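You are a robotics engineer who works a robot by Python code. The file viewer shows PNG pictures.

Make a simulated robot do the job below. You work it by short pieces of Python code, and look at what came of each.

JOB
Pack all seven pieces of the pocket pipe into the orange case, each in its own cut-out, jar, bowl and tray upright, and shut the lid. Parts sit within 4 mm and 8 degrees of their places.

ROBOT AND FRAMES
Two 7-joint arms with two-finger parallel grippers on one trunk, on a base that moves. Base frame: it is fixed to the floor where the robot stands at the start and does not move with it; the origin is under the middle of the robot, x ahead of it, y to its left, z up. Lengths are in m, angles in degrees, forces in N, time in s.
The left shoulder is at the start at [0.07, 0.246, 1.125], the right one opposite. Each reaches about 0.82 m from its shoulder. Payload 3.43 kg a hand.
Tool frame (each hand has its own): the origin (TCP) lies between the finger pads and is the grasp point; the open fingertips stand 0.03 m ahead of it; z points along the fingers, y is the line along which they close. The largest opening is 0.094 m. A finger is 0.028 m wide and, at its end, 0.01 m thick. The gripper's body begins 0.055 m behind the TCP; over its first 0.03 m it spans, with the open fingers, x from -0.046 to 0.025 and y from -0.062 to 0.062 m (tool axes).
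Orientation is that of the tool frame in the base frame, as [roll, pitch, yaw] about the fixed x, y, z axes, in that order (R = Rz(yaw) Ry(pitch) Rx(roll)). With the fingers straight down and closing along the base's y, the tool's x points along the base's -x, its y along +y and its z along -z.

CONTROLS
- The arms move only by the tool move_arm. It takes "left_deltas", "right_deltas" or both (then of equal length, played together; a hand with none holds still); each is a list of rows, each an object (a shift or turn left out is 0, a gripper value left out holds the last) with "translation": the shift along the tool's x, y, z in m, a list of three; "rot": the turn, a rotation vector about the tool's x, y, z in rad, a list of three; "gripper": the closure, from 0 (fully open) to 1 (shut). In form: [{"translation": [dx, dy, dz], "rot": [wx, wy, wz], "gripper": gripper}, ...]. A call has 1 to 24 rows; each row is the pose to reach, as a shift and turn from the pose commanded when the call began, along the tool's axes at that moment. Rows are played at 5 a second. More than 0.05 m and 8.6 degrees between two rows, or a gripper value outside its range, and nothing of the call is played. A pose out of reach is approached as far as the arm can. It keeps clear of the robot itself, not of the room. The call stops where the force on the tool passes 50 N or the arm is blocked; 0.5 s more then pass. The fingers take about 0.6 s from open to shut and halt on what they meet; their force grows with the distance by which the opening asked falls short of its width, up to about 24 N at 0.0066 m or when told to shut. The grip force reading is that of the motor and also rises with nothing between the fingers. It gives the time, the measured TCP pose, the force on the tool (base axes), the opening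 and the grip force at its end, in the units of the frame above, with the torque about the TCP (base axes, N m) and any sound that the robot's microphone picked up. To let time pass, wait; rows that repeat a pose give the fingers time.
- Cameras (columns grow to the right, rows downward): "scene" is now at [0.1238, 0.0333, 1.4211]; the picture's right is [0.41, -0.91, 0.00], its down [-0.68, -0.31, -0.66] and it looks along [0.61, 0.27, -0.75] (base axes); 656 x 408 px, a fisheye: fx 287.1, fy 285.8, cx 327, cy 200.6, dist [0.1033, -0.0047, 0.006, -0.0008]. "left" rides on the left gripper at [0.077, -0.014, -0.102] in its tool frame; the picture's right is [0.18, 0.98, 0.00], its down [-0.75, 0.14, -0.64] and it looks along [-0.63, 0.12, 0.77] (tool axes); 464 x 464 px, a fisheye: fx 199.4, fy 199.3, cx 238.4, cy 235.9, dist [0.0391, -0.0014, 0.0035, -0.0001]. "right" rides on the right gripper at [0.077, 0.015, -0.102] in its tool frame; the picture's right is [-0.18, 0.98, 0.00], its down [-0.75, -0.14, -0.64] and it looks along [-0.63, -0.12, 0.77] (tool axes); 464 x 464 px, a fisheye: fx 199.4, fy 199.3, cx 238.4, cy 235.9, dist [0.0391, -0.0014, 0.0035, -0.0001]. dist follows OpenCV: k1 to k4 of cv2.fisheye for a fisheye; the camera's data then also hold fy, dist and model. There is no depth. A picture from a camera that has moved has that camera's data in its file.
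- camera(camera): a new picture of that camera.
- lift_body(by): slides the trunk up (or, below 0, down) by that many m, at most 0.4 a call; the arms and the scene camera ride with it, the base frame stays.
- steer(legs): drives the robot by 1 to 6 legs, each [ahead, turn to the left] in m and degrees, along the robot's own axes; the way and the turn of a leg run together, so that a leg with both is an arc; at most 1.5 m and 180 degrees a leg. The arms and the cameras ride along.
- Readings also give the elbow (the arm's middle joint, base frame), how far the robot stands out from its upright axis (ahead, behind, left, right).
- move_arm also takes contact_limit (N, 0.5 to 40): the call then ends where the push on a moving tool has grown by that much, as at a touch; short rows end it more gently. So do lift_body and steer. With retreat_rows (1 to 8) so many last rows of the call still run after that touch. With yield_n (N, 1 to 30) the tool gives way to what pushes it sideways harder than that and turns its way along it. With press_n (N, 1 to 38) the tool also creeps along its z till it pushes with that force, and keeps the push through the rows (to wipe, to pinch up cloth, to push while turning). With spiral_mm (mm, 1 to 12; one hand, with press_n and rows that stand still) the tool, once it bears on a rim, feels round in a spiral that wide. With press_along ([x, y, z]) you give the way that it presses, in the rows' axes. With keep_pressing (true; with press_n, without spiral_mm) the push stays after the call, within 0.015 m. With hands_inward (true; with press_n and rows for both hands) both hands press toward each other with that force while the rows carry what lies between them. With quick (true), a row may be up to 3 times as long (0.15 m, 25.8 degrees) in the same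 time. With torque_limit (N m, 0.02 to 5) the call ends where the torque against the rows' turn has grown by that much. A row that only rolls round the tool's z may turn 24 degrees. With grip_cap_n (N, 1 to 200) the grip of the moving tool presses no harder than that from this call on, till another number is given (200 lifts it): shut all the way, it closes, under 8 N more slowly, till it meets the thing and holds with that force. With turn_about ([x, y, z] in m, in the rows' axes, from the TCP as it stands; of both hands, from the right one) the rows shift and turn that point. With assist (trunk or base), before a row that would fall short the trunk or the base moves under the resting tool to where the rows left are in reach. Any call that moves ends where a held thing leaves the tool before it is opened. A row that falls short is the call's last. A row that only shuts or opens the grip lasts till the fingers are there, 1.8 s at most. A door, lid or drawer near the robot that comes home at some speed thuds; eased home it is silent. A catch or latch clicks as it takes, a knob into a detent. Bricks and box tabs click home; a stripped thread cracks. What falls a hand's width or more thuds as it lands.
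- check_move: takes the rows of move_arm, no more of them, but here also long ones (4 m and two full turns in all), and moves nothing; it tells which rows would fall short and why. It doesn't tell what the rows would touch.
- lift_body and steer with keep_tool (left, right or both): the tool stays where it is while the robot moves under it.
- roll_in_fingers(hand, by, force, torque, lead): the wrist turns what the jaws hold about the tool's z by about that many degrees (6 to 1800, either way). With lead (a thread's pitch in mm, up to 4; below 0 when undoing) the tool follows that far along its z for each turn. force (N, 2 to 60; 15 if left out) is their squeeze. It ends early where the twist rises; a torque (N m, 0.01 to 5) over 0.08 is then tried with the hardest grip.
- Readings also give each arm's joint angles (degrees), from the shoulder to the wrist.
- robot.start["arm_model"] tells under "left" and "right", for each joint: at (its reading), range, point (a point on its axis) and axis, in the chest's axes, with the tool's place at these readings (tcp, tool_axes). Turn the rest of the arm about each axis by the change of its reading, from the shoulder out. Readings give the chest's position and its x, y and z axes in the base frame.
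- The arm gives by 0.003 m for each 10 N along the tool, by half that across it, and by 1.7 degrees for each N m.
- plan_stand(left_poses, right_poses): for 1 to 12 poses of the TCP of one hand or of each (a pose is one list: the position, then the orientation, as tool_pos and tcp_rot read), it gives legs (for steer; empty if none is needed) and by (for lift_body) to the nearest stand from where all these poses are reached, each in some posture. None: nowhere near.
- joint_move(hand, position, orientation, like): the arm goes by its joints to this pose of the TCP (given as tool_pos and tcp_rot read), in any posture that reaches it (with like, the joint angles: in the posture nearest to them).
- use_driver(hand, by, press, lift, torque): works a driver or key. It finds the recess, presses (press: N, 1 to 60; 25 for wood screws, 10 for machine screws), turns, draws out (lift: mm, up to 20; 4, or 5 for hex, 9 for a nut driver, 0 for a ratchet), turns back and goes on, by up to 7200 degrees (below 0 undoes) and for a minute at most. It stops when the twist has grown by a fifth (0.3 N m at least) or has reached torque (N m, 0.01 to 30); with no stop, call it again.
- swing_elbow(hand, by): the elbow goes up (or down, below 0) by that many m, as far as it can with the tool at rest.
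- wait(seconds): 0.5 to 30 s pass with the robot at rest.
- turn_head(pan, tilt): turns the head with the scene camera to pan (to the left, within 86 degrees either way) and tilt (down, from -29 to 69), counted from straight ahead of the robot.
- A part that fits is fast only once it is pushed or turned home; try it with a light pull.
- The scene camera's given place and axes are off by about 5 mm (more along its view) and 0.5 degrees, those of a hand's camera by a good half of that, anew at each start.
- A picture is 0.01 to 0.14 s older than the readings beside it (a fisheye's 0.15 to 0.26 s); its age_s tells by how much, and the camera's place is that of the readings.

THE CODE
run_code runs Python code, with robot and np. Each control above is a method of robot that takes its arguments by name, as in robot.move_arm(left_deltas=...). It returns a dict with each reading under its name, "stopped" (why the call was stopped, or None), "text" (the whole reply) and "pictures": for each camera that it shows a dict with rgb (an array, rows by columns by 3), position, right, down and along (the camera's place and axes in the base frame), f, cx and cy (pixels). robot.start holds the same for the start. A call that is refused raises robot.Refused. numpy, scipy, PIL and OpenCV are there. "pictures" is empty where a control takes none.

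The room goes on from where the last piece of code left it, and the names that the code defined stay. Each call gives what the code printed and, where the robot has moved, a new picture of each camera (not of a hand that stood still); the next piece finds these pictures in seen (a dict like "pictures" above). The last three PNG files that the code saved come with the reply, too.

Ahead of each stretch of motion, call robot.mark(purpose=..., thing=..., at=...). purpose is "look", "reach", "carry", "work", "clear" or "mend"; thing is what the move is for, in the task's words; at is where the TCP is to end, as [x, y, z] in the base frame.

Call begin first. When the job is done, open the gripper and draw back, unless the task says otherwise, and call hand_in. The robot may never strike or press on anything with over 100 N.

Request:
begin()

```text
The code runs in /workdir/runs/start0.
time: 0.0
left_tool_pos: [0.3925, 0.4356, 1.0979]
left_tcp_rot: [180.0, 0.0, 180.0]
left_force: [-0.1, -0.1, -0.2]
left_torque: [0.01, 0.0, 0.0]
left_width: 0.0943
left_grasp_force: 0.0
left_joint angles: [169.3, -4.9, -35.9, 110.0, 32.7, -76.1, -18.5]
left_elbow: [0.1475, 0.2391, 1.407]
right_tool_pos: [0.359, 0.0234, 1.0909]
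right_tcp_rot: [179.9, 0.0, -179.9]
right_force: [0.2, -0.3, -0.2]
right_torque: [0.01, 0.01, -0.01]
right_width: 0.0939
right_grasp_force: 0.0
right_joint angles: [134.8, 16.3, 75.2, 106.1, 102.7, 95.4, -128.8]
right_elbow: [0.2791, -0.299, 1.3207]
trunk travel left (down, up): [-0.705, 0.135]
robot x, y, heading: [-0.003, -0.0009, 0.1]
stands out: [0.445, 0.272, 0.498, 0.36]
chest position: [0.0007, -0.0001, 1.1253]
chest axes: [[1.0, 0.0, -0.0001], [0.0, 1.0, -0.0001], [0.0001, 0.0001, 1.0]]
head pan, tilt: [24.2, 48.4]
at 0 s; pictures: scene, right, left
```

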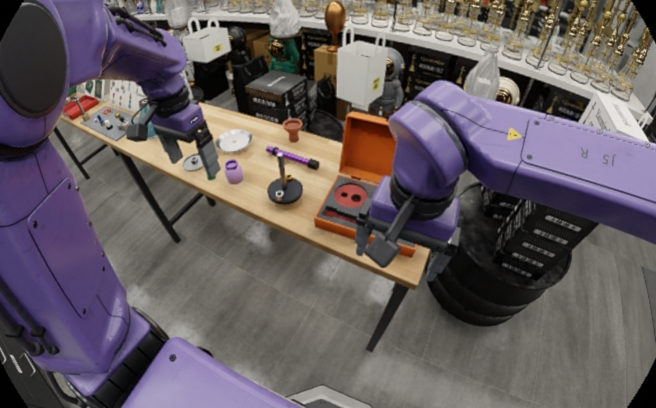

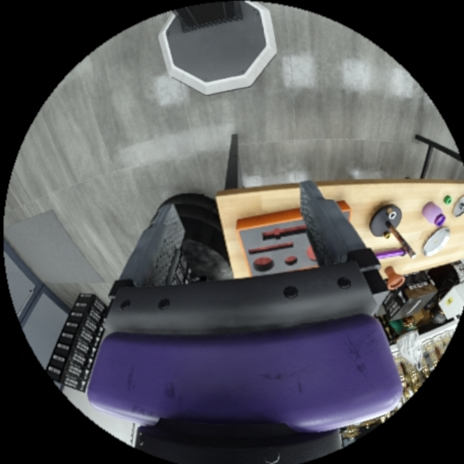

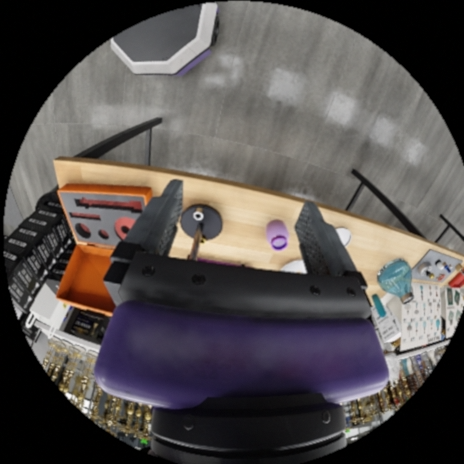

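```python
import numpy as np, cv2
from PIL import Image
print(robot.start.keys())
for k,v in robot.start.items():
    if k not in('pictures','text'): print(k,v)
P=robot.start['pictures']
for k,p in P.items():
    print(k,{a:b for a,b in p.items() if a!='rgb'})
def crop(p,box,s,name):
    im=Image.fromarray(p['rgb']).crop(box); im=im.resize((int(im.width*s),int(im.height*s)),Image.BICUBIC); im.save(name)
crop(P['scene'],(150,90,450,290),4,'a.png')
crop(P['right'],(200,160,464,320),4,'b.png')
crop(P['left'],(40,150,380,330),4,'c.png')
```

```text
dict_keys(['stopped', 'text', 'time', 'left_tool_pos', 'left_tcp_rot', 'left_force', 'left_torque', 'left_width', 'left_grasp_force', 'left_joint angles', 'left_elbow', 'right_tool_pos', 'right_tcp_rot', 'right_force', 'right_torque', 'right_width', 'right_grasp_force', 'right_joint angles', 'right_elbow', 'trunk travel left (down, up)', 'robot x, y, heading', 'stands out', 'chest position', 'chest axes', 'head pan, tilt', 'pictures', 'arm_model'])
stopped None
time 0.0
left_tool_pos [0.3925, 0.4356, 1.0979]
left_tcp_rot [180.0, 0.0, 180.0]
left_force [-0.1, -0.1, -0.2]
left_torque [0.01, 0.0, 0.0]
left_width 0.0943
left_grasp_force 0.0
left_joint angles [169.3, -4.9, -35.9, 110.0, 32.7, -76.1, -18.5]
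left_elbow [0.1475, 0.2391, 1.407]
right_tool_pos [0.359, 0.0234, 1.0909]
right_tcp_rot [179.9, 0.0, -179.9]
right_force [0.2, -0.3, -0.2]
right_torque [0.01, 0.01, -0.01]
right_width 0.0939
right_grasp_force 0.0
right_joint angles [134.8, 16.3, 75.2, 106.1, 102.7, 95.4, -128.8]
right_elbow [0.2791, -0.299, 1.3207]
trunk travel left (down, up) [-0.705, 0.135]
robot x, y, heading [-0.003, -0.0009, 0.1]
stands out [0.445, 0.272, 0.498, 0.36]
chest position [0.0007, -0.0001, 1.1253]
chest axes [[1.0, 0.0, -0.0001], [0.0, 1.0, -0.0001], [0.0001, 0.0001, 1.0]]
head pan, tilt [24.2, 48.4]
arm_model {'left': {'at': [169.28, -4.89, -35.91, 109.97, 32.7, -76.08, -18.51], 'range': [[-66.0, 170.0], [-23.0, 147.0], [-147.0, 147.0], [2.0, 144.0], [-164.0, 164.0], [-164.0, 164.0], [-172.0, 172.0]], 'point': [[0.0699, 0.177, 0.0001], [0.0699, 0.2462, 0.0001], [0.086, 0.2387, 0.0851], [0.1474, 0.2388, 0.2806], [0.2349, 0.3042, 0.2608], [0.3926, 0.4358, 0.1631], [0.3927, 0.4358, 0.1081]], 'axis': [[0.0, -1.0, -0.0001], [-0.9826, 0.0, 0.1858], [-0.1851, 0.0854, -0.979], [-0.5634, 0.807, 0.177], [-0.6935, -0.5784, 0.4296], [0.2738, -0.8215, 0.5001], [-0.0011, -0.0004, 1.0]], 'slides': [False, False, False, False, False, False, False], 'tcp': [0.3928, 0.4358, -0.0269], 'tool_axes': [[-1.0, 0.0008, -0.0011], [0.0008, 1.0, 0.0004], [0.0011, 0.0004, -1.0]]}, 'right': {'at': [134.79, 16.35, 75.16, 106.1, 102.71, 95.45, -128.77], 'range': [[-66.0, 170.0], [-23.0, 147.0], [-147.0, 147.0], [2.0, 144.0], [-164.0, 164.0], [-164.0, 164.0], [-172.0, 172.0]], 'point': [[0.0699, -0.1772, 0.0001], [0.0699, -0.2464, 0.0001], [0.129, -0.2709, 0.0588], [0.2781, -0.3004, 0.1961], [0.3188, -0.1971, 0.1964], [0.3574, 0.0234, 0.156], [0.3575, 0.0234, 0.101]], 'axis': [[0.0, -1.0, -0.0001], [0.7046, 0.0001, -0.7096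], [0.6809, -0.2816, 0.6761], [-0.63, 0.2457, 0.7367], [0.17, 0.9693, -0.1778], [-0.6751, 0.5428, -0.4997], [0.0002, 0.0012, -1.0]], 'slides': [False, False, False, False, False, False, False], 'tcp': [0.3575, 0.0236, -0.034], 'tool_axes': [[-1.0, 0.0, -0.0002], [0.0, 1.0, 0.0012], [0.0002, 0.0012, -1.0]]}}
scene {'position': array([0.1238, 0.0333, 1.4211]), 'right': array([ 0.4107, -0.9118,  0.    ]), 'down': array([-0.6816, -0.3071, -0.6642]), 'along': array([ 0.6056,  0.2727, -0.7476]), 'f': 287.1, 'cx': 327.0, 'cy': 200.6, 'fy': 285.8, 'dist': array([ 0.1033, -0.0047,  0.006 , -0.0008]), 'model': 'fisheye', 'age_s': 0.214}
right {'position': array([0.2805, 0.0386, 1.1921]), 'right': array([0.1844, 0.9828, 0.002 ]), 'down': array([ 0.7536, -0.1428,  0.6417]), 'along': array([ 0.6309, -0.1168, -0.767 ]), 'f': 199.4, 'cx': 238.4, 'cy': 235.9, 'fy': 199.3, 'dist': array([ 0.0391, -0.0014,  0.0035, -0.0001]), 'model': 'fisheye', 'age_s': 0.154}
left {'position': array([0.3164, 0.4208, 1.1999]), 'right': array([-1.839e-01,  9.830e-01, -4.000e-04]), 'down': array([0.7522, 0.141 , 0.6438]), 'along': array([ 0.6329,  0.1181, -0.7652]), 'f': 199.4, 'cx': 238.4, 'cy': 235.9, 'fy': 199.3, 'dist': array([ 0.0391, -0.0014,  0.0035, -0.0001]), 'model': 'fisheye', 'age_s': 0.184}
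at 0 s; pictures: a.png, b.png, c.png
```

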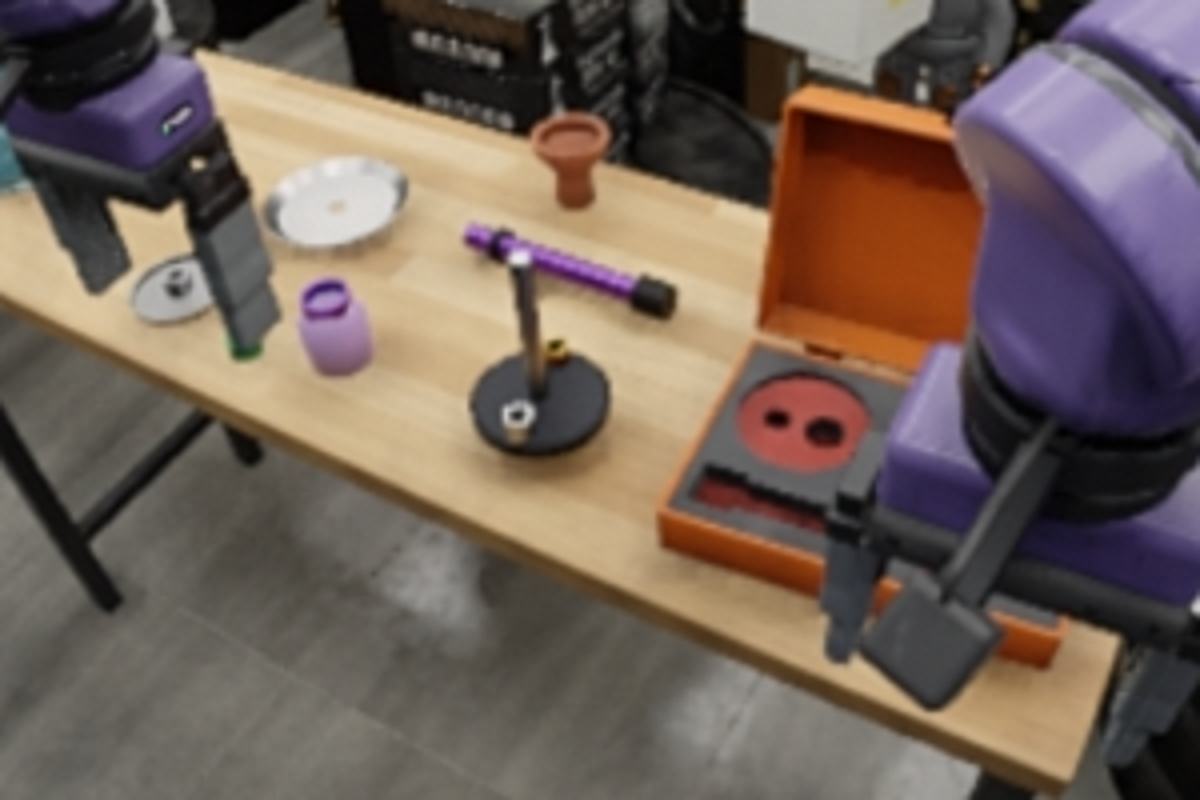

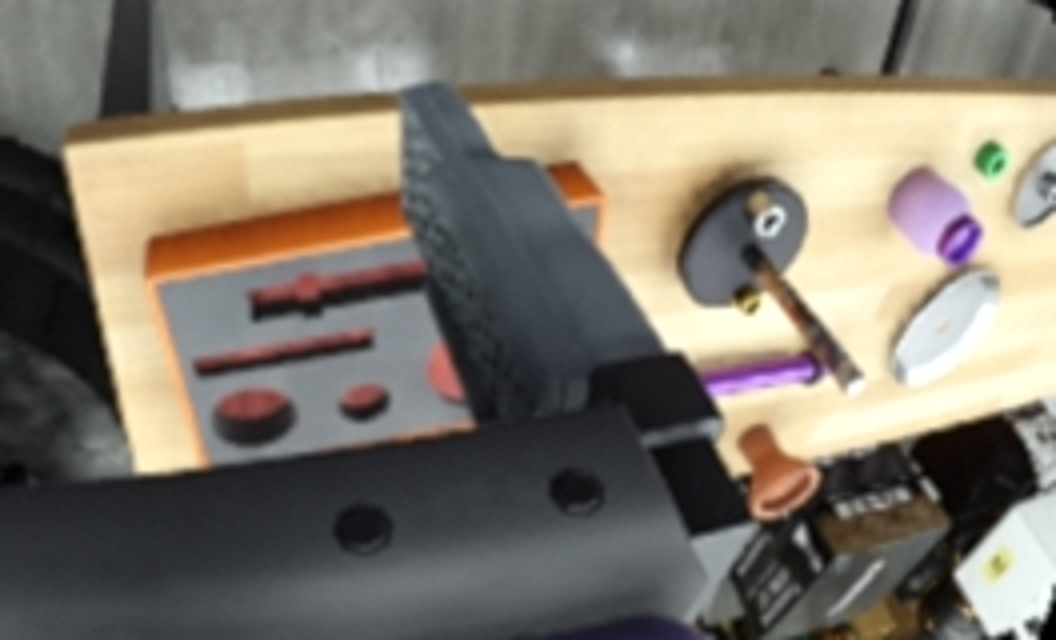

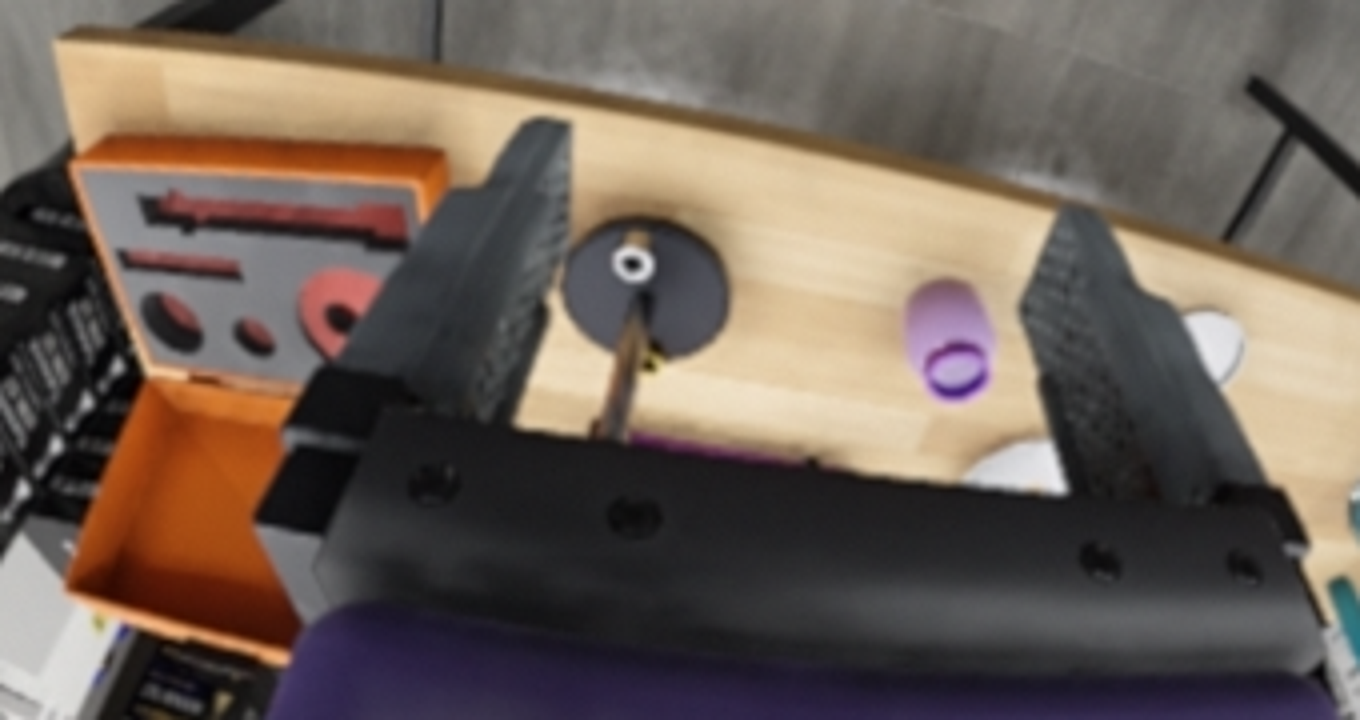

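```python
from scipy.spatial.transform import Rotation as Rot
np.set_printoptions(precision=4,suppress=True,linewidth=160)
def KD(p):
    return np.array([[p['f'],0,p['cx']],[0,p['fy'],p['cy']],[0,0,1.]]),np.array(p['dist'],float)
def Rc(p): return np.stack([p['right'],p['down'],p['along']],1)
def ray(p,uv):
    uv=np.atleast_2d(np.array(uv,float))
    x=(uv[:,0]-p['cx'])/p['f']; y=(uv[:,1]-p['cy'])/p['fy']
    rd=np.hypot(x,y); th=rd.copy(); k=p['dist']
    for _ in range(20):
        t2=th*th
        f=th*(1+k[0]*t2+k[1]*t2**2+k[2]*t2**3+k[3]*t2**4)-rd
        df=1+3*k[0]*t2+5*k[1]*t2**2+7*k[2]*t2**3+9*k[3]*t2**4
        th=th-f/df
    s=np.sin(th)/np.maximum(rd,1e-9)
    d=np.stack([x*s,y*s,np.cos(th)],1)@Rc(p).T
    return d if len(d)>1 else d[0]
def proj(p,X):
    X=np.array(X,float); sh=X.shape; X=X.reshape(-1,3)
    c=(X-p['position'])@Rc(p)
    r=np.hypot(c[:,0],c[:,1]); th=np.arctan2(r,c[:,2]); k=p['dist']; t2=th*th
    rd=th*(1+k[0]*t2+k[1]*t2**2+k[2]*t2**3+k[3]*t2**4)
    s=rd/np.maximum(r,1e-9)
    uv=np.stack([p['cx']+p['f']*c[:,0]*s,p['cy']+p['fy']*c[:,1]*s],1)
    return uv.reshape(sh[:-1]+(2,))
def onz(p,uv,z):
    d=ray(p,uv); t=(z-p['position'][2])/d[...,2]
    return p['position']+d*np.array(t)[...,None]
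def tri(obs):
    A=np.zeros((3,3));b=np.zeros(3)
    for p,uv in obs:
        d=ray(p,uv); M=np.eye(3)-np.outer(d,d); A+=M; b+=M@p['position']
    X=np.linalg.solve(A,b)
    return X,[np.round(proj(p,X)-np.array(uv),1).tolist() for p,uv in obs]
def ortho(p,xr,yr,z,res=0.0005,name=None,grid=0.02):
    # top view: up = +x, left = +y
    xs=np.arange(xr[1],xr[0],-res); ys=np.arange(yr[1],yr[0],-res)
    X,Y=np.meshgrid(xs,ys,indexing='ij')
    uv=proj(p,np.stack([X,Y,np.full_like(X,z)],-1)).astype(np.float32)
    im=cv2.remap(p['rgb'],uv[...,0],uv[...,1],cv2.INTER_CUBIC)
    if name:
        o=im.copy()
        if grid:
            for x in np.arange(np.ceil(xr[0]/grid)*grid,xr[1],grid):
                r=int(round((xr[1]-x)/res)); cv2.line(o,(0,r),(12,r),(0,255,255),1); cv2.putText(o,'%.2f'%x,(14,r+4),0,0.4,(0,255,255),1)
            for y in np.arange(np.ceil(yr[0]/grid)*grid,yr[1],grid):
                c=int(round((yr[1]-y)/res)); cv2.line(o,(c,0),(c,12),(0,255,255),1); cv2.putText(o,'%.2f'%y,(c-15,24),0,0.35,(0,255,255),1)
            for x in np.arange(np.ceil(xr[0]/grid)*grid,xr[1],grid):
                for y in np.arange(np.ceil(yr[0]/grid)*grid,yr[1],grid):
                    cv2.circle(o,(int(round((yr[1]-y)/res)),int(round((xr[1]-x)/res))),1,(0,255,255),-1)
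        Image.fromarray(o).save(name)
    return im
S,Rr,L=P['scene'],P['right'],P['left']
sa=lambda u,v:(150+(u+.5)/4-.5,90+(v+.5)/4-.5)
ra=lambda u,v:(200+(u+.5)/4-.5,160+(v+.5)/4-.5)
la=lambda u,v:(40+(u+.5)/4-.5,150+(v+.5)/4-.5)
print('port',tri([(S,sa(518,414)),(Rr,ra(768,221)),(L,la(633,263))]))
print('jar top',tri([(S,sa(325,296)),(Rr,ra(962,241)),(L,la(956,371))]))
print('tube top',tri([(S,sa(520,259)),(Rr,ra(853,384))]))
print('tube foot',tri([(S,sa(538,392)),(Rr,ra(752,257)),(L,la(640,300))]))
print('gold',tri([(S,sa(556,349)),(Rr,ra(749,301)),(L,la(651,360))]))
print('table corner',tri([(S,sa(1070,780)),(Rr,ra(65,148)),(L,la(57,42))]))
print('case corner FL',tri([(S,sa(660,512)),(Rr,ra(603,196)),(L,la(443,185))]))
print('case corner FR',tri([(S,sa(1062,634)),(Rr,ra(148,277)),(L,la(73,163))]))
print('tray hole',tri([(S,sa(337,206)),(Rr,ra(942,324))]))
print('bowl top',tri([(S,sa(571,134)),(Rr,ra(785,493))]))
```

```text
port (array([0.5691, 0.3782, 0.8419]), [[0.8, -1.3], [0.1, -1.1], [0.2, -0.7]])
jar top (array([0.5974, 0.5673, 0.8624]), [[0.3, -0.8], [0.0, -0.8], [-0.1, -0.1]])
tube top (array([0.5985, 0.3777, 0.9578]), [[1.0, -0.9], [0.5, -1.5]])
tube foot (array([0.603 , 0.3823, 0.8321]), [[0.9, -1.7], [0.1, -1.9], [-0.1, -0.2]])
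gold (array([0.6448, 0.3921, 0.834 ]), [[0.5, -1.4], [-0.0, -1.0], [-0.0, -0.7]])
table corner (array([ 0.487 , -0.0507,  0.7828]), [[1.9, -2.0], [0.7, -1.4], [0.3, -1.2]])
case corner FL (array([0.5499, 0.2608, 0.8177]), [[0.3, -2.0], [-0.6, -1.4], [0.0, -0.9]])
case corner FR (array([ 0.5547, -0.0151,  0.8288]), [[1.2, -1.5], [0.5, -1.2], [0.1, -0.7]])
tray hole (array([0.7494, 0.6869, 0.8089]), [[0.5, -0.5], [0.2, -0.7]])
bowl top (array([0.8407, 0.4833, 0.8799]), [[0.7, -0.4], [0.5, -0.7]])
at 0 s; pictures: none, as the robot has not moved
```

```python
ortho(S,(0.44,0.96),(-0.1,1.0),0.785,0.0008,'a.png',0.05)
ortho(Rr,(0.44,0.96),(-0.1,1.0),0.785,0.0008,'b.png',0.05)
ortho(L,(0.44,0.96),(-0.1,1.0),0.785,0.0008,'c.png',0.05)
```

```text
at 0 s; pictures: a.png, b.png, c.png
```

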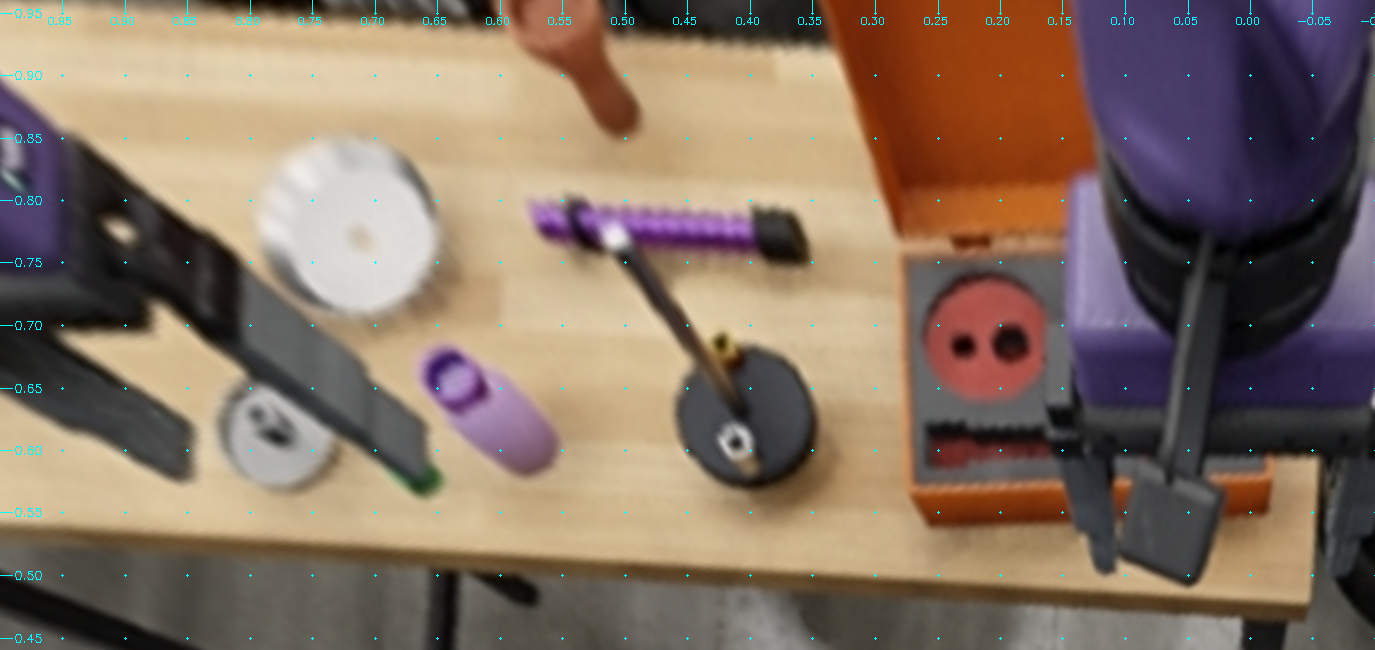

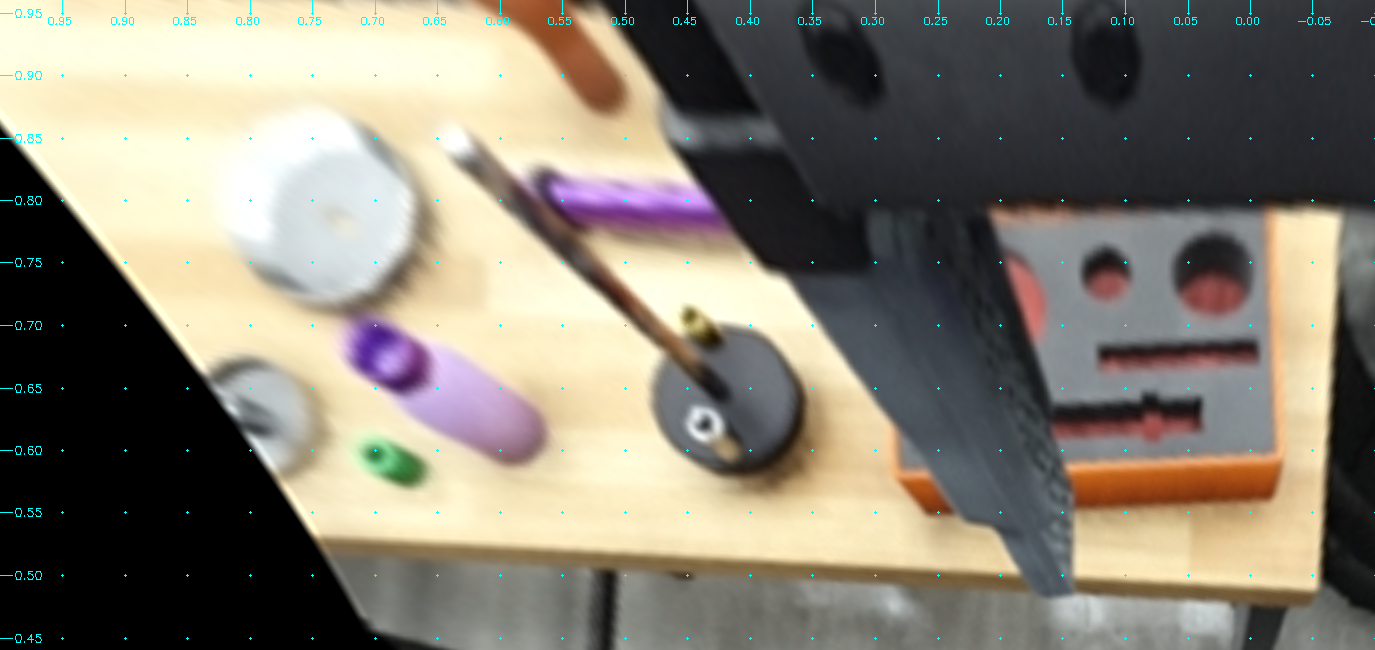

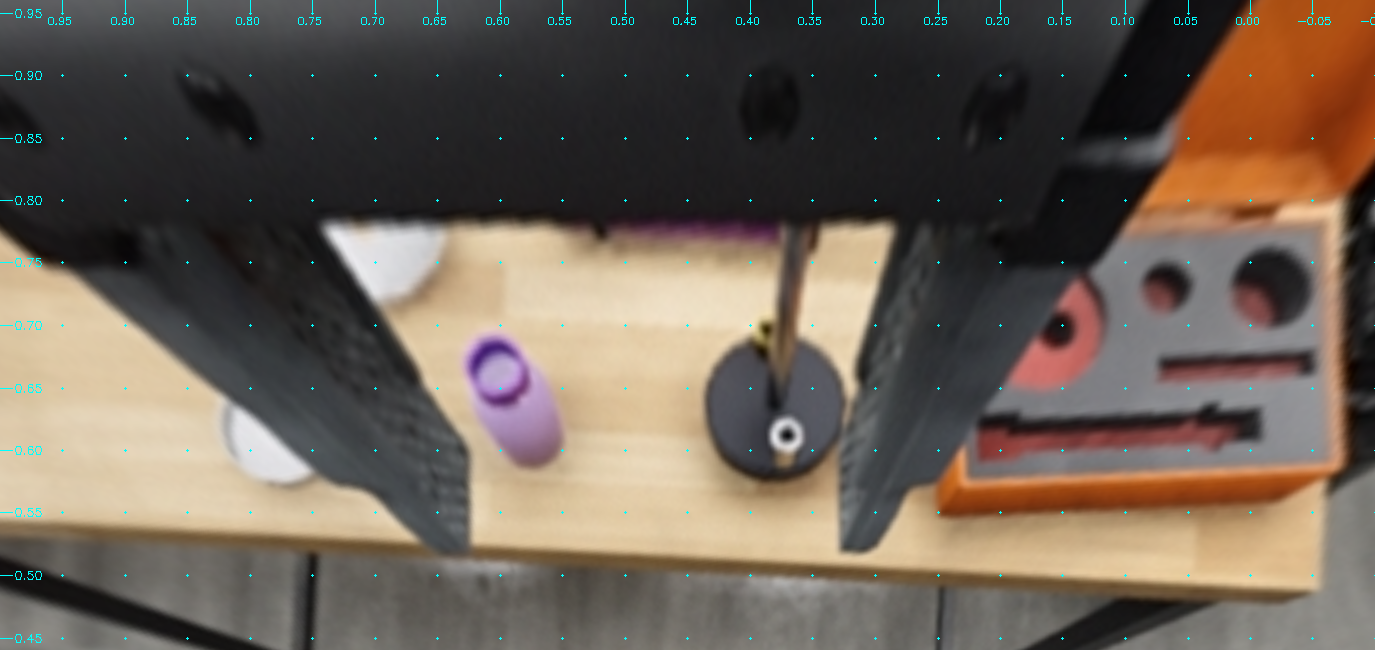

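```python
ortho(Rr,(-0.3,1.1),(-0.8,1.4),0.0,0.002,'a.png',0.1)
ortho(S,(-0.3,1.1),(-0.8,1.4),0.0,0.002,'b.png',0.1)
print('leg foot',tri([(S,(371,349)),(Rr,(235,135)),(L,(160,120))]))
print('base corner',tri([(Rr,(255,84)),(L,(177,72))]), tri([(Rr,(207,94)),(L,(133,72))]))
print('lid top left',onz(S,sa(785,103),1.02),onz(S,sa(810,85),1.02), 'lid top right',onz(L,la(68,590),1.02))
poses=[[0.84,0.48,0.87,180,0,180],[0.84,0.48,0.97,180,0,180],[0.6,0.76,0.83,180,0,180],[0.70,0.03,0.9,180,0,180],[0.70,0.03,0.97,180,0,180],[0.765,0.45,0.82,180,0,90],[0.59,0.14,0.86,180,0,-90]]
print(robot.plan_stand(left_poses=poses))
```

```text
leg foot (array([ 0.5228, -0.0299, -0.0685]), [[0.3, -1.6], [-0.7, 0.2], [0.7, -1.3]])
base corner (array([0.2456, 0.1231, 0.1863]), [[-0.0, 0.2], [0.1, -0.2]]) (array([ 0.2479, -0.0994,  0.1893]), [[-0.1, -0.0], [0.0, 0.0]])
lid top left [0.7425 0.2577 1.02  ] [0.7713 0.251  1.02  ] lid top right [0.7532 0.0276 1.02  ]
{'stopped': None, 'text': 'legs: [[0.0, 33.7], [0.2704, 0.0], [0.0, -63.7]]\nby: 0.0', 'legs': [[0.0, 33.7], [0.2704, 0.0], [0.0, -63.7]], 'by': 0.0, 'pictures': {}}
at 0 s; pictures: scene, a.png, b.png
```

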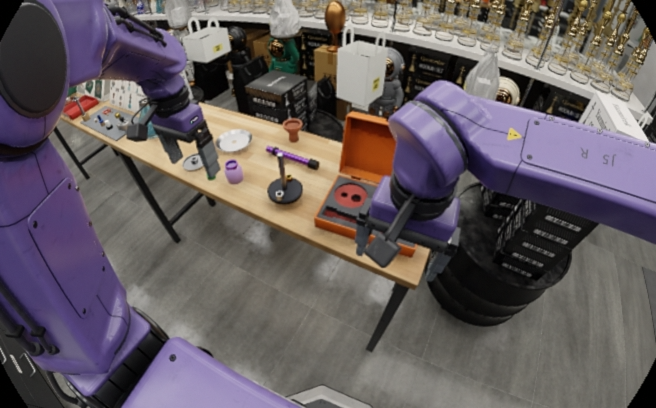

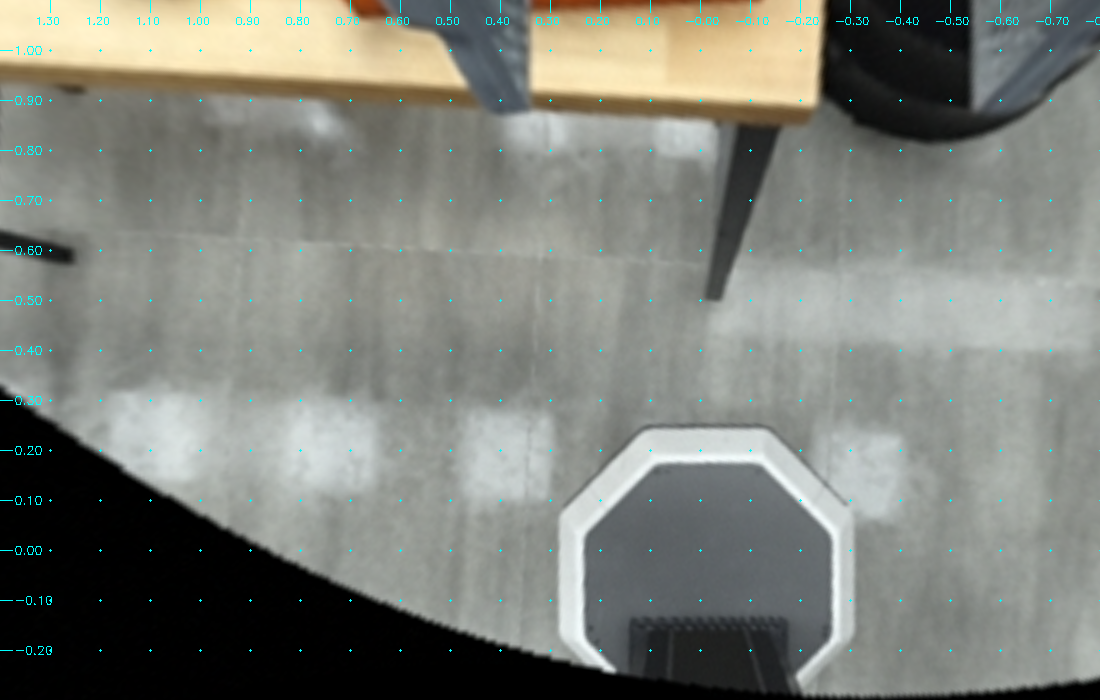

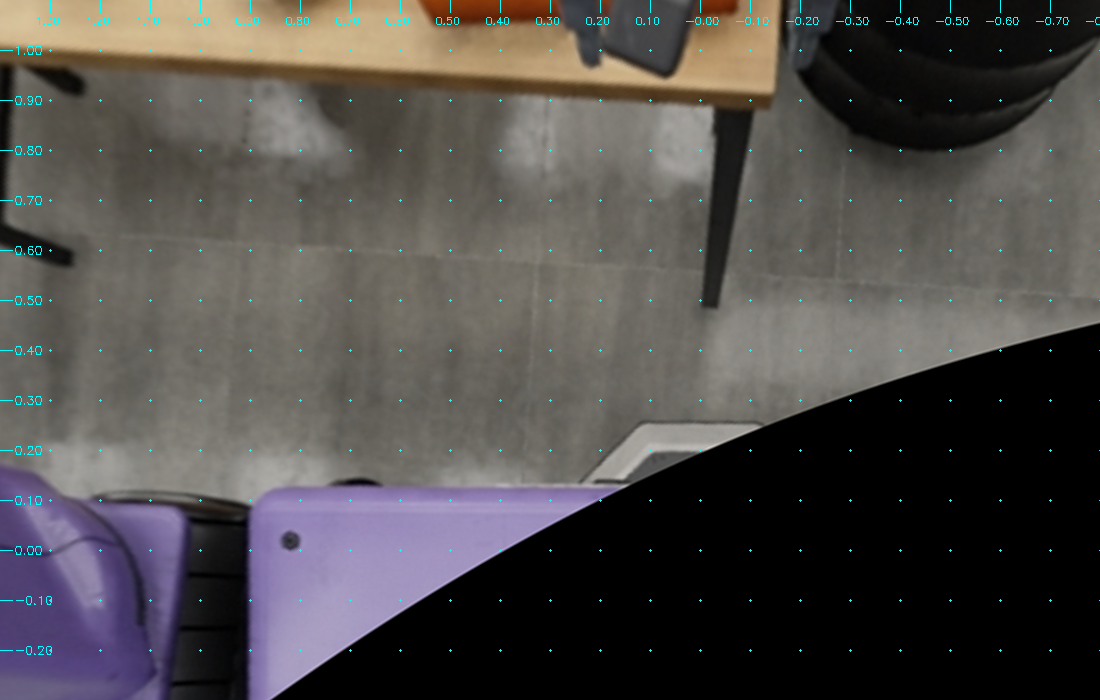

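```python
from scipy.optimize import least_squares
AM=robot.start['arm_model']
def fk(hand,q,pts=False):
    m=AM[hand]; R=np.eye(3); t=np.zeros(3); out=[]
    for i in range(7):
        a=np.array(m['axis'][i]); a/=np.linalg.norm(a); p=np.array(m['point'][i])
        out.append((R@p+t,R@a))
        Ri=cv2.Rodrigues(a*np.radians(q[i]-m['at'][i]))[0]
        t=R@(p-Ri@p)+t; R=R@Ri
    T=R@np.array(m['tcp'])+t; Rt=R@np.array(m['tool_axes']).T
    return (T,Rt,out) if pts else (T,Rt)
def ik(hand,p,R,q0,it=60,cen=0.05):
    m=AM[hand]; rg=np.array(m['range']); q=np.array(q0,float); mid=rg.mean(1); half=(rg[:,1]-rg[:,0])/2
    for k in range(it):
        T,Rt,o=fk(hand,q,True)
        e=np.r_[p-T,0.3*Rot.from_matrix(R@Rt.T).as_rotvec()]
        J=np.array([np.r_[np.cross(a,T-pt),0.3*a] for pt,a in o]).T
        Ji=J.T@np.linalg.inv(J@J.T+1e-4*np.eye(6))
        dq=Ji@e
        if k<it-8: dq+= (np.eye(7)-Ji@J)@(-cen*((q-mid)/half)**5*4)
        dq*=min(1,0.3/max(abs(dq).max(),1e-9))
        q=np.clip(q+np.degrees(dq),rg[:,0],rg[:,1])
    T,Rt=fk(hand,q)
    err=np.linalg.norm(p-T)+0.3*Rot.from_matrix(R@Rt.T).magnitude()
    return q,err,np.minimum(q-rg[:,0],rg[:,1]-q).min()
def E(r): return Rot.from_euler('xyz',r,degrees=True).as_matrix()
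def Rz(a): return Rot.from_euler('z',a,degrees=True).as_matrix()
def Ry(a): return Rot.from_euler('y',a,degrees=True).as_matrix()
def Rx(a): return Rot.from_euler('x',a,degrees=True).as_matrix()
D0=E([180,0,180])
def Down(yaw,tilt=0): return Rz(yaw)@Ry(-tilt)@D0   # tilt>0: fingers point away from the camera side
tests={'bowl':([0.84,0.48,0.89],Down(0)),'tray':([0.6,0.76,0.83],Down(0)),'jarhole':([0.70,0.03,0.89],Down(0)),'stemA':([0.765,0.45,0.82],Down(90)),'stemB':([0.765,0.45,0.82],Down(-90)),'slotA':([0.59,0.14,0.86],Down(-90)),'slotB':([0.59,0.14,0.86],Down(90)),'peg':([0.57,0.38,0.86],Down(0)),'tube':([0.6,0.38,0.91],Down(0,60)),'tube2':([0.6,0.38,0.91],Down(-90,60)),'tube3':([0.6,0.38,0.91],Down(90,-80)),'tube4':([0.6,0.38,0.91],Down(-90,-80)),'tslot':([0.64,0.06,0.86],Down(-90))}
for ch in [(0.24,0.17,1.125),(0.26,0.2,1.125)]:
    print(ch)
    for k,(p,R) in tests.items():
        q,e,mg=ik('left',np.array(p)-ch,R,robot.start['left_joint angles'])
        print('  ',k,q.round(0),round(e,4),round(mg),(fk('left',q,True)[2][3][0]+ch).round(2))
```

```text
(0.24, 0.17, 1.125)
   bowl [125.   7.  -2.  74.  13. -60.  11.] 0.0 30 [0.56 0.45 1.27]
   tray [132.  26. -42.  96.  39. -42. -59.] 0.0 38 [0.51 0.56 1.28]
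   jarhole [103. -12.  67.  68. -43. -85.  98.] 0.0 11 [0.58 0.33 1.17]
   stemA [127.   0.  -5.  94.  17. -38.  91.] 0.0 23 [0.56 0.42 1.27]
   stemB [127.  13.   5.  94. -11. -40. -69.] 0.0 36 [0.55 0.48 1.27]
   slotA [121.   2.  53. 112. -52. -57.  16.] 0.0 25 [0.57 0.4  1.26]
   slotB [146. -23.  39. 112.  -2. -34. 152.] 0.0 0 [0.47 0.29 1.33]
   peg [153.  -5.   7. 140.   9. -15.   7.] 0.0 4 [0.47 0.39 1.37]
   tube [142.  34.   7. 144. -27.  96. -64.] 0.2489 0 [0.48 0.57 1.3 ]
   tube2 [ 155.   59.  -10.  126.   21.  -50. -114.] 0.0 15 [0.4  0.67 1.24]
   tube3 [133.  34. -13. 118.  78. -88.  39.] 0.0 26 [0.5  0.58 1.26]
   tube4 [ 120.  -12.   31.  110.  -18. -131.   47.] 0.0 11 [0.57 0.34 1.24]
   tslot [105.  -5.  64.  88. -51. -76.  17.] 0.0 18 [0.59 0.36 1.19]
(0.26, 0.2, 1.125)
   bowl [129.   7.   1.  81.   8. -56.  15.] 0.0 30 [0.57 0.48 1.28]
   tray [135.  23. -42. 105.  41. -36. -63.] 0.0 35 [0.53 0.58 1.29]
   jarhole [ 99. -16.  71.  65. -46. -89. 103.] 0.0 7 [0.6  0.34 1.16]
   stemA [129.  -1.  -1.  99.  13. -35.  96.] 0.0 22 [0.57 0.44 1.29]
   stemB [129.  10.   7.  99. -14. -37. -64.] 0.0 33 [0.57 0.49 1.28]
   slotA [117.  -1.  59. 110. -54. -63.  24.] 0.0 22 [0.6  0.42 1.24]
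   slotB [146. -23.  43. 110.  -6. -35. 160.] 0.0182 0 [0.49 0.31 1.33]
   peg [155.  -7.  14. 143.   6. -13.  17.] 0.0 1 [0.48 0.4  1.37]
   tube [137.  22.  19. 144. -20. 106. -60.] 0.2567 0 [0.54 0.55 1.3 ]
   tube2 [ 155.   62.   -8.  132.   14.  -42. -112.] 0.0 12 [0.41 0.7  1.23]
   tube3 [133.  33. -11. 124.  80. -84.  33.] 0.0 20 [0.53 0.61 1.27]
   tube4 [ 119.  -15.   35.  109.  -11. -135.   52.] 0.0 8 [0.58 0.35 1.24]
   tslot [100.  -9.  69.  85. -54. -81.  23.] 0.0 14 [0.61 0.37 1.17]
at 0 s; pictures: none, as the robot has not moved
```

```python
PICS={'s0':S,'r0':Rr,'l0':L}
robot.mark(purpose='reach',thing='pieces of the pocket pipe',at=[0.60,0.56,1.098])
r=robot.steer(legs=[[0.06,40],[0.13,0],[0.06,-40]])
print(r['text'])
```

```text
time: 5.2
left_tool_pos: [0.5981, 0.5642, 1.0985]
left_tcp_rot: [180.0, 0.1, -179.8]
left_force: [0.4, 0.4, -0.3]
left_torque: [-0.02, 0.0, 0.0]
left_width: 0.0943
left_grasp_force: 0.1
left_joint angles: [169.4, -4.9, -35.9, 110.1, 32.6, -76.0, -18.5]
left_elbow: [0.355, 0.3654, 1.4057]
right_tool_pos: [0.5653, 0.1516, 1.091]
right_tcp_rot: [180.0, 0.1, -179.6]
right_force: [-0.5, -0.3, 0.1]
right_torque: [0.0, 0.0, -0.01]
right_width: 0.0939
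right_grasp_force: 0.0
right_joint angles: [134.8, 16.4, 75.2, 106.1, 102.7, 95.5, -128.8]
right_elbow: [0.4889, -0.1719, 1.3193]
trunk travel left (down, up): [-0.705, 0.135]
robot x, y, heading: [0.2062, 0.1279, 0.4]
stands out: [0.444, 0.272, 0.499, 0.36]
chest position: [0.2079, 0.1253, 1.1248]
chest axes: [[1.0, 0.0079, 0.0001], [-0.0079, 1.0, -0.0007], [-0.0001, 0.0007, 1.0]]
head pan, tilt: [24.3, 48.4]
at 5 s; pictures: scene, right, left
```

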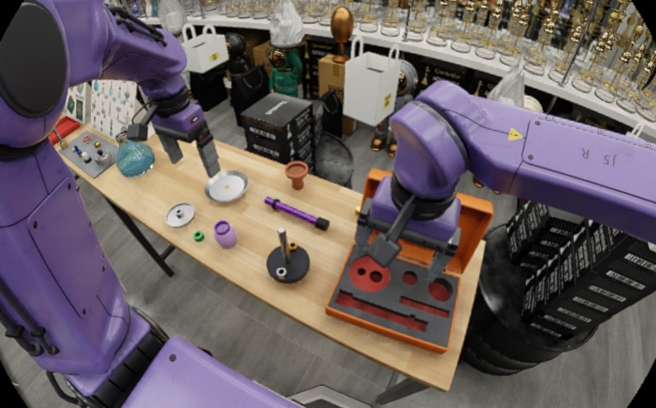

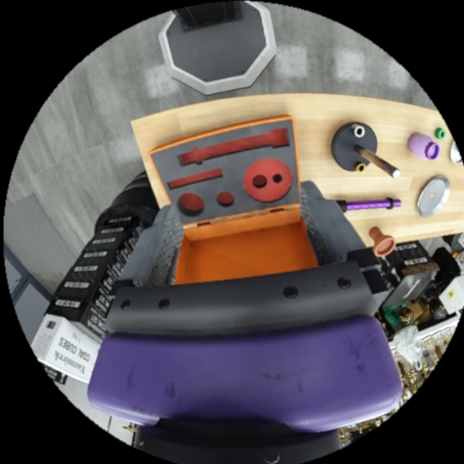

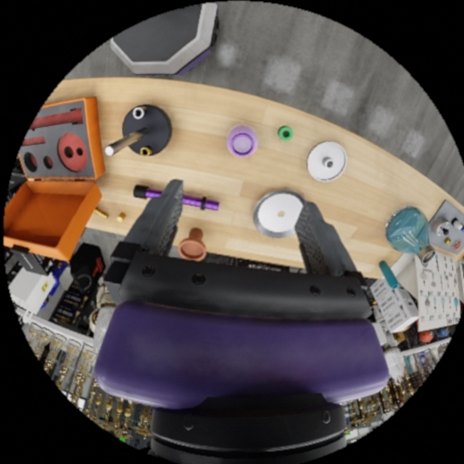

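```python
def snap(cam,n=4):
    ps=[robot.camera(camera=cam)['pictures'][cam] for _ in range(n)]
    p=dict(ps[-1]); p['rgb']=np.clip(np.mean([q['rgb'].astype(float) for q in ps],0)+.5,0,255).astype(np.uint8); return p
def pin(p,X,size,px=900,name=None,up=None):
    # pinhole view centred on world point X, 'size' m wide at that point
    d=np.array(X)-p['position']; dist=np.linalg.norm(d); d/=dist
    u=np.array([0,0,1.]) if up is None else np.array(up,float)
    rt=np.cross(d,u); rt/=np.linalg.norm(rt); dn=np.cross(d,rt)
    f=px/size*dist; g=(np.arange(px)-(px-1)/2)/f
    U,V=np.meshgrid(g,g)
    W=p['position']+d+U[...,None]*rt+V[...,None]*dn
    uv=proj(p,W).astype(np.float32)
    im=cv2.remap(p['rgb'],uv[...,0],uv[...,1],cv2.INTER_LANCZOS4)
    if name: Image.fromarray(im).save(name)
    return im,uv
for k,c in (('s1','scene'),('r1','right'),('l1','left')): PICS[k]=snap(c)
ST={'0':robot.start,'1':r}
crop(PICS['s1'],(150,140,490,370),4,'a.png')
crop(PICS['r1'],(130,90,464,290),4,'b.png')
crop(PICS['l1'],(10,80,360,280),4,'c.png')
```

```text
at 5 s; pictures: a.png, b.png, c.png
```

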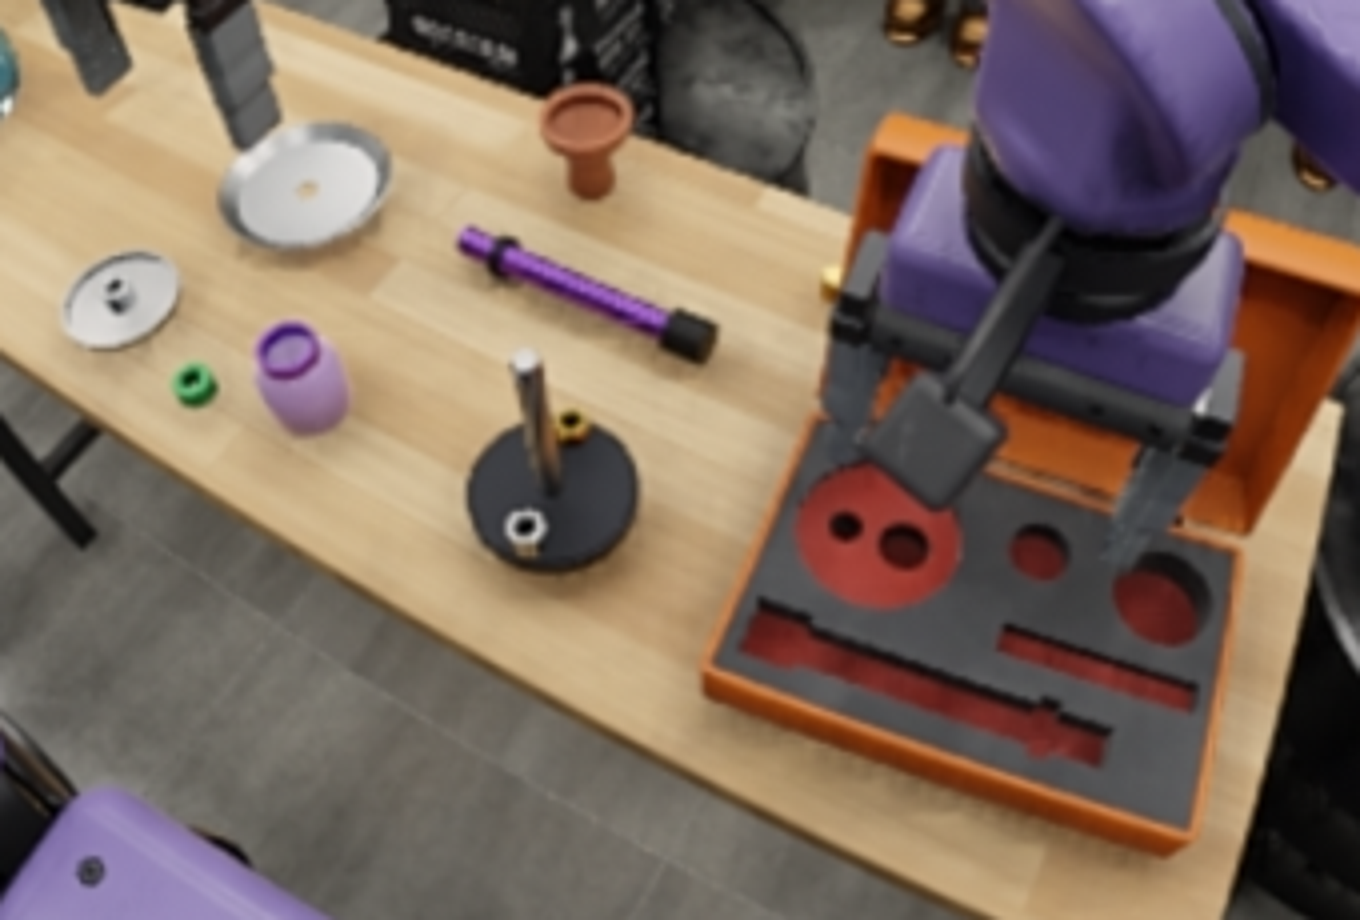

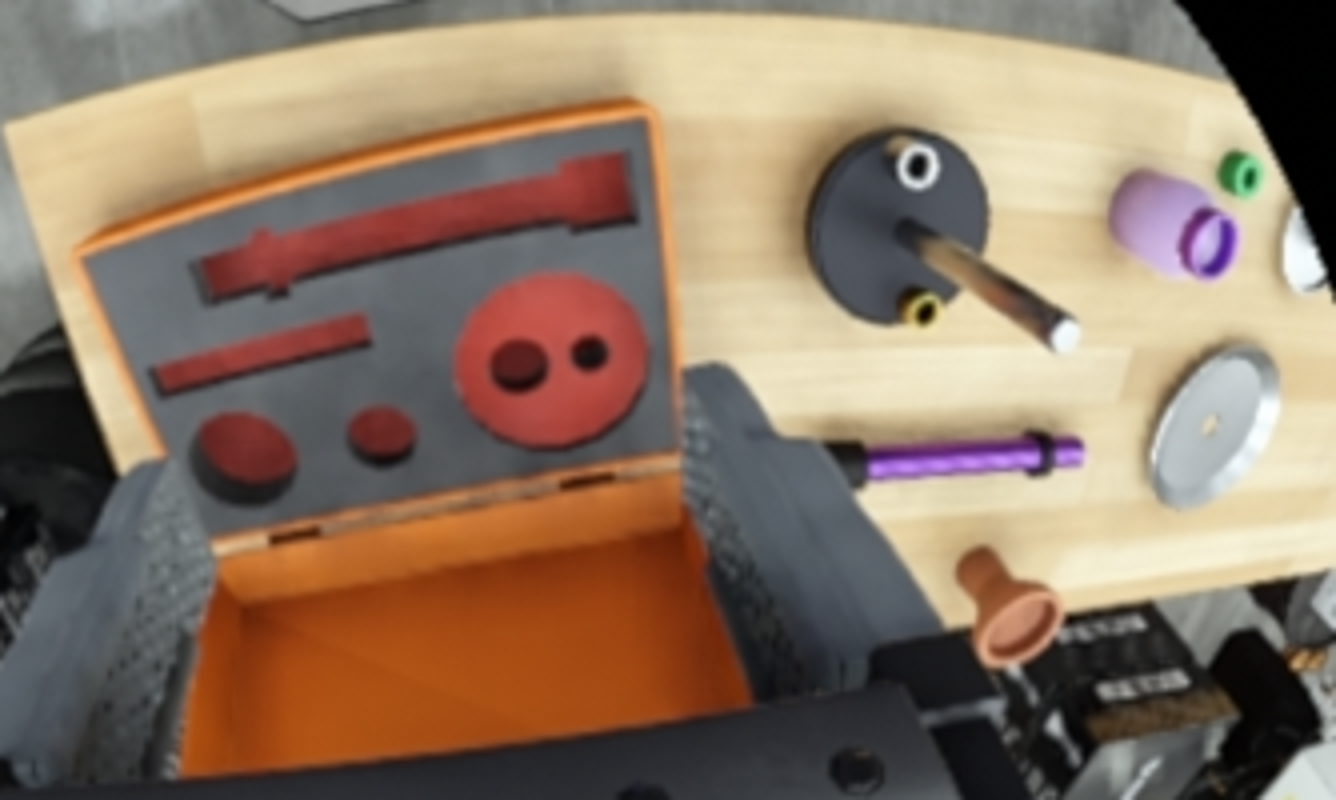

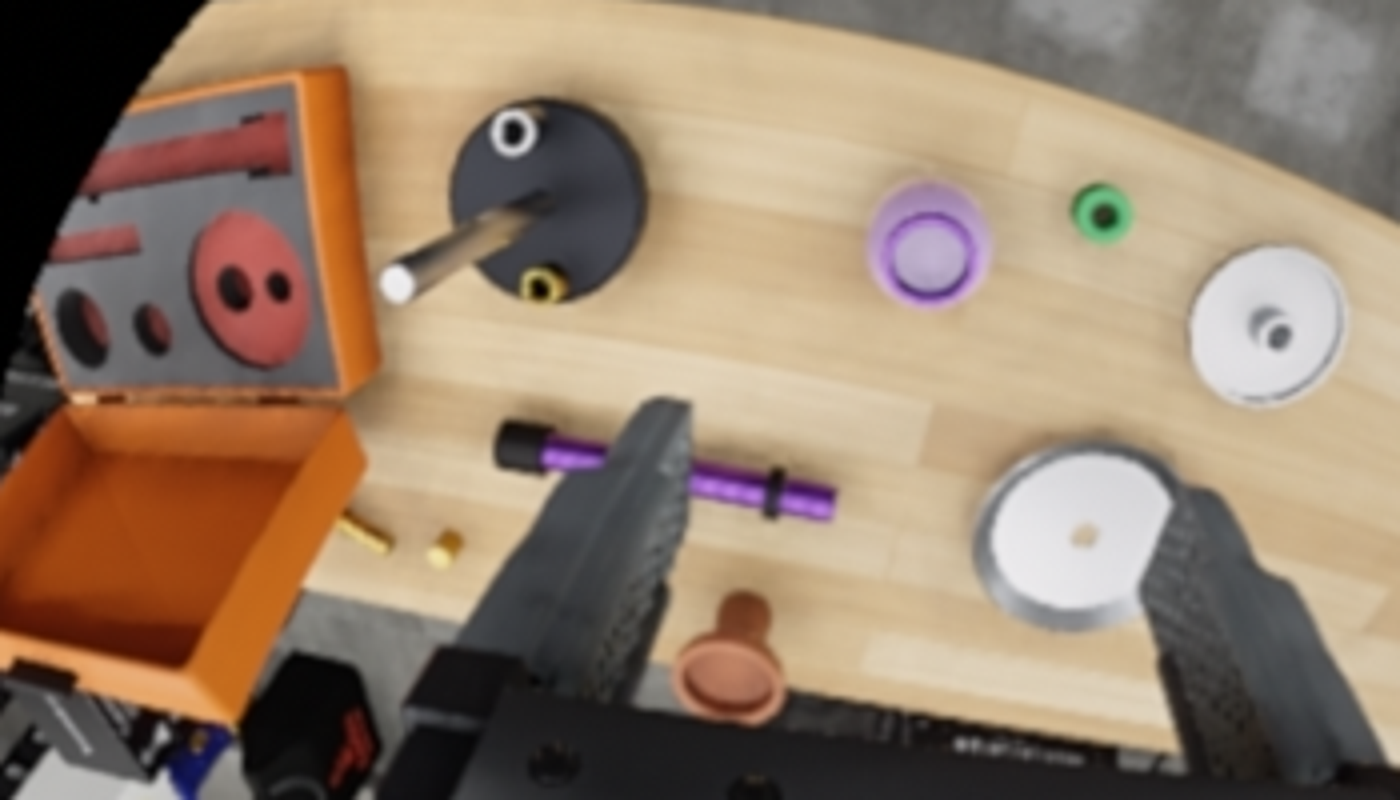

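```python
ortho(PICS['l1'],(0.5,0.96),(0.15,0.85),0.792,0.0005,'a.png',0.02)
ortho(PICS['r1'],(0.52,0.80),(-0.04,0.30),0.822,0.0003,'b.png',0.02)
ims=[pin(PICS[k],[0.603,0.385,0.86],0.24,500)[0] for k in ('s0','r0','l0','s1','r1','l1')]
Image.fromarray(np.vstack([np.hstack(ims[:3]),np.hstack(ims[3:])])).save('c.png')
```

```text
at 5 s; pictures: a.png, b.png, c.png
```

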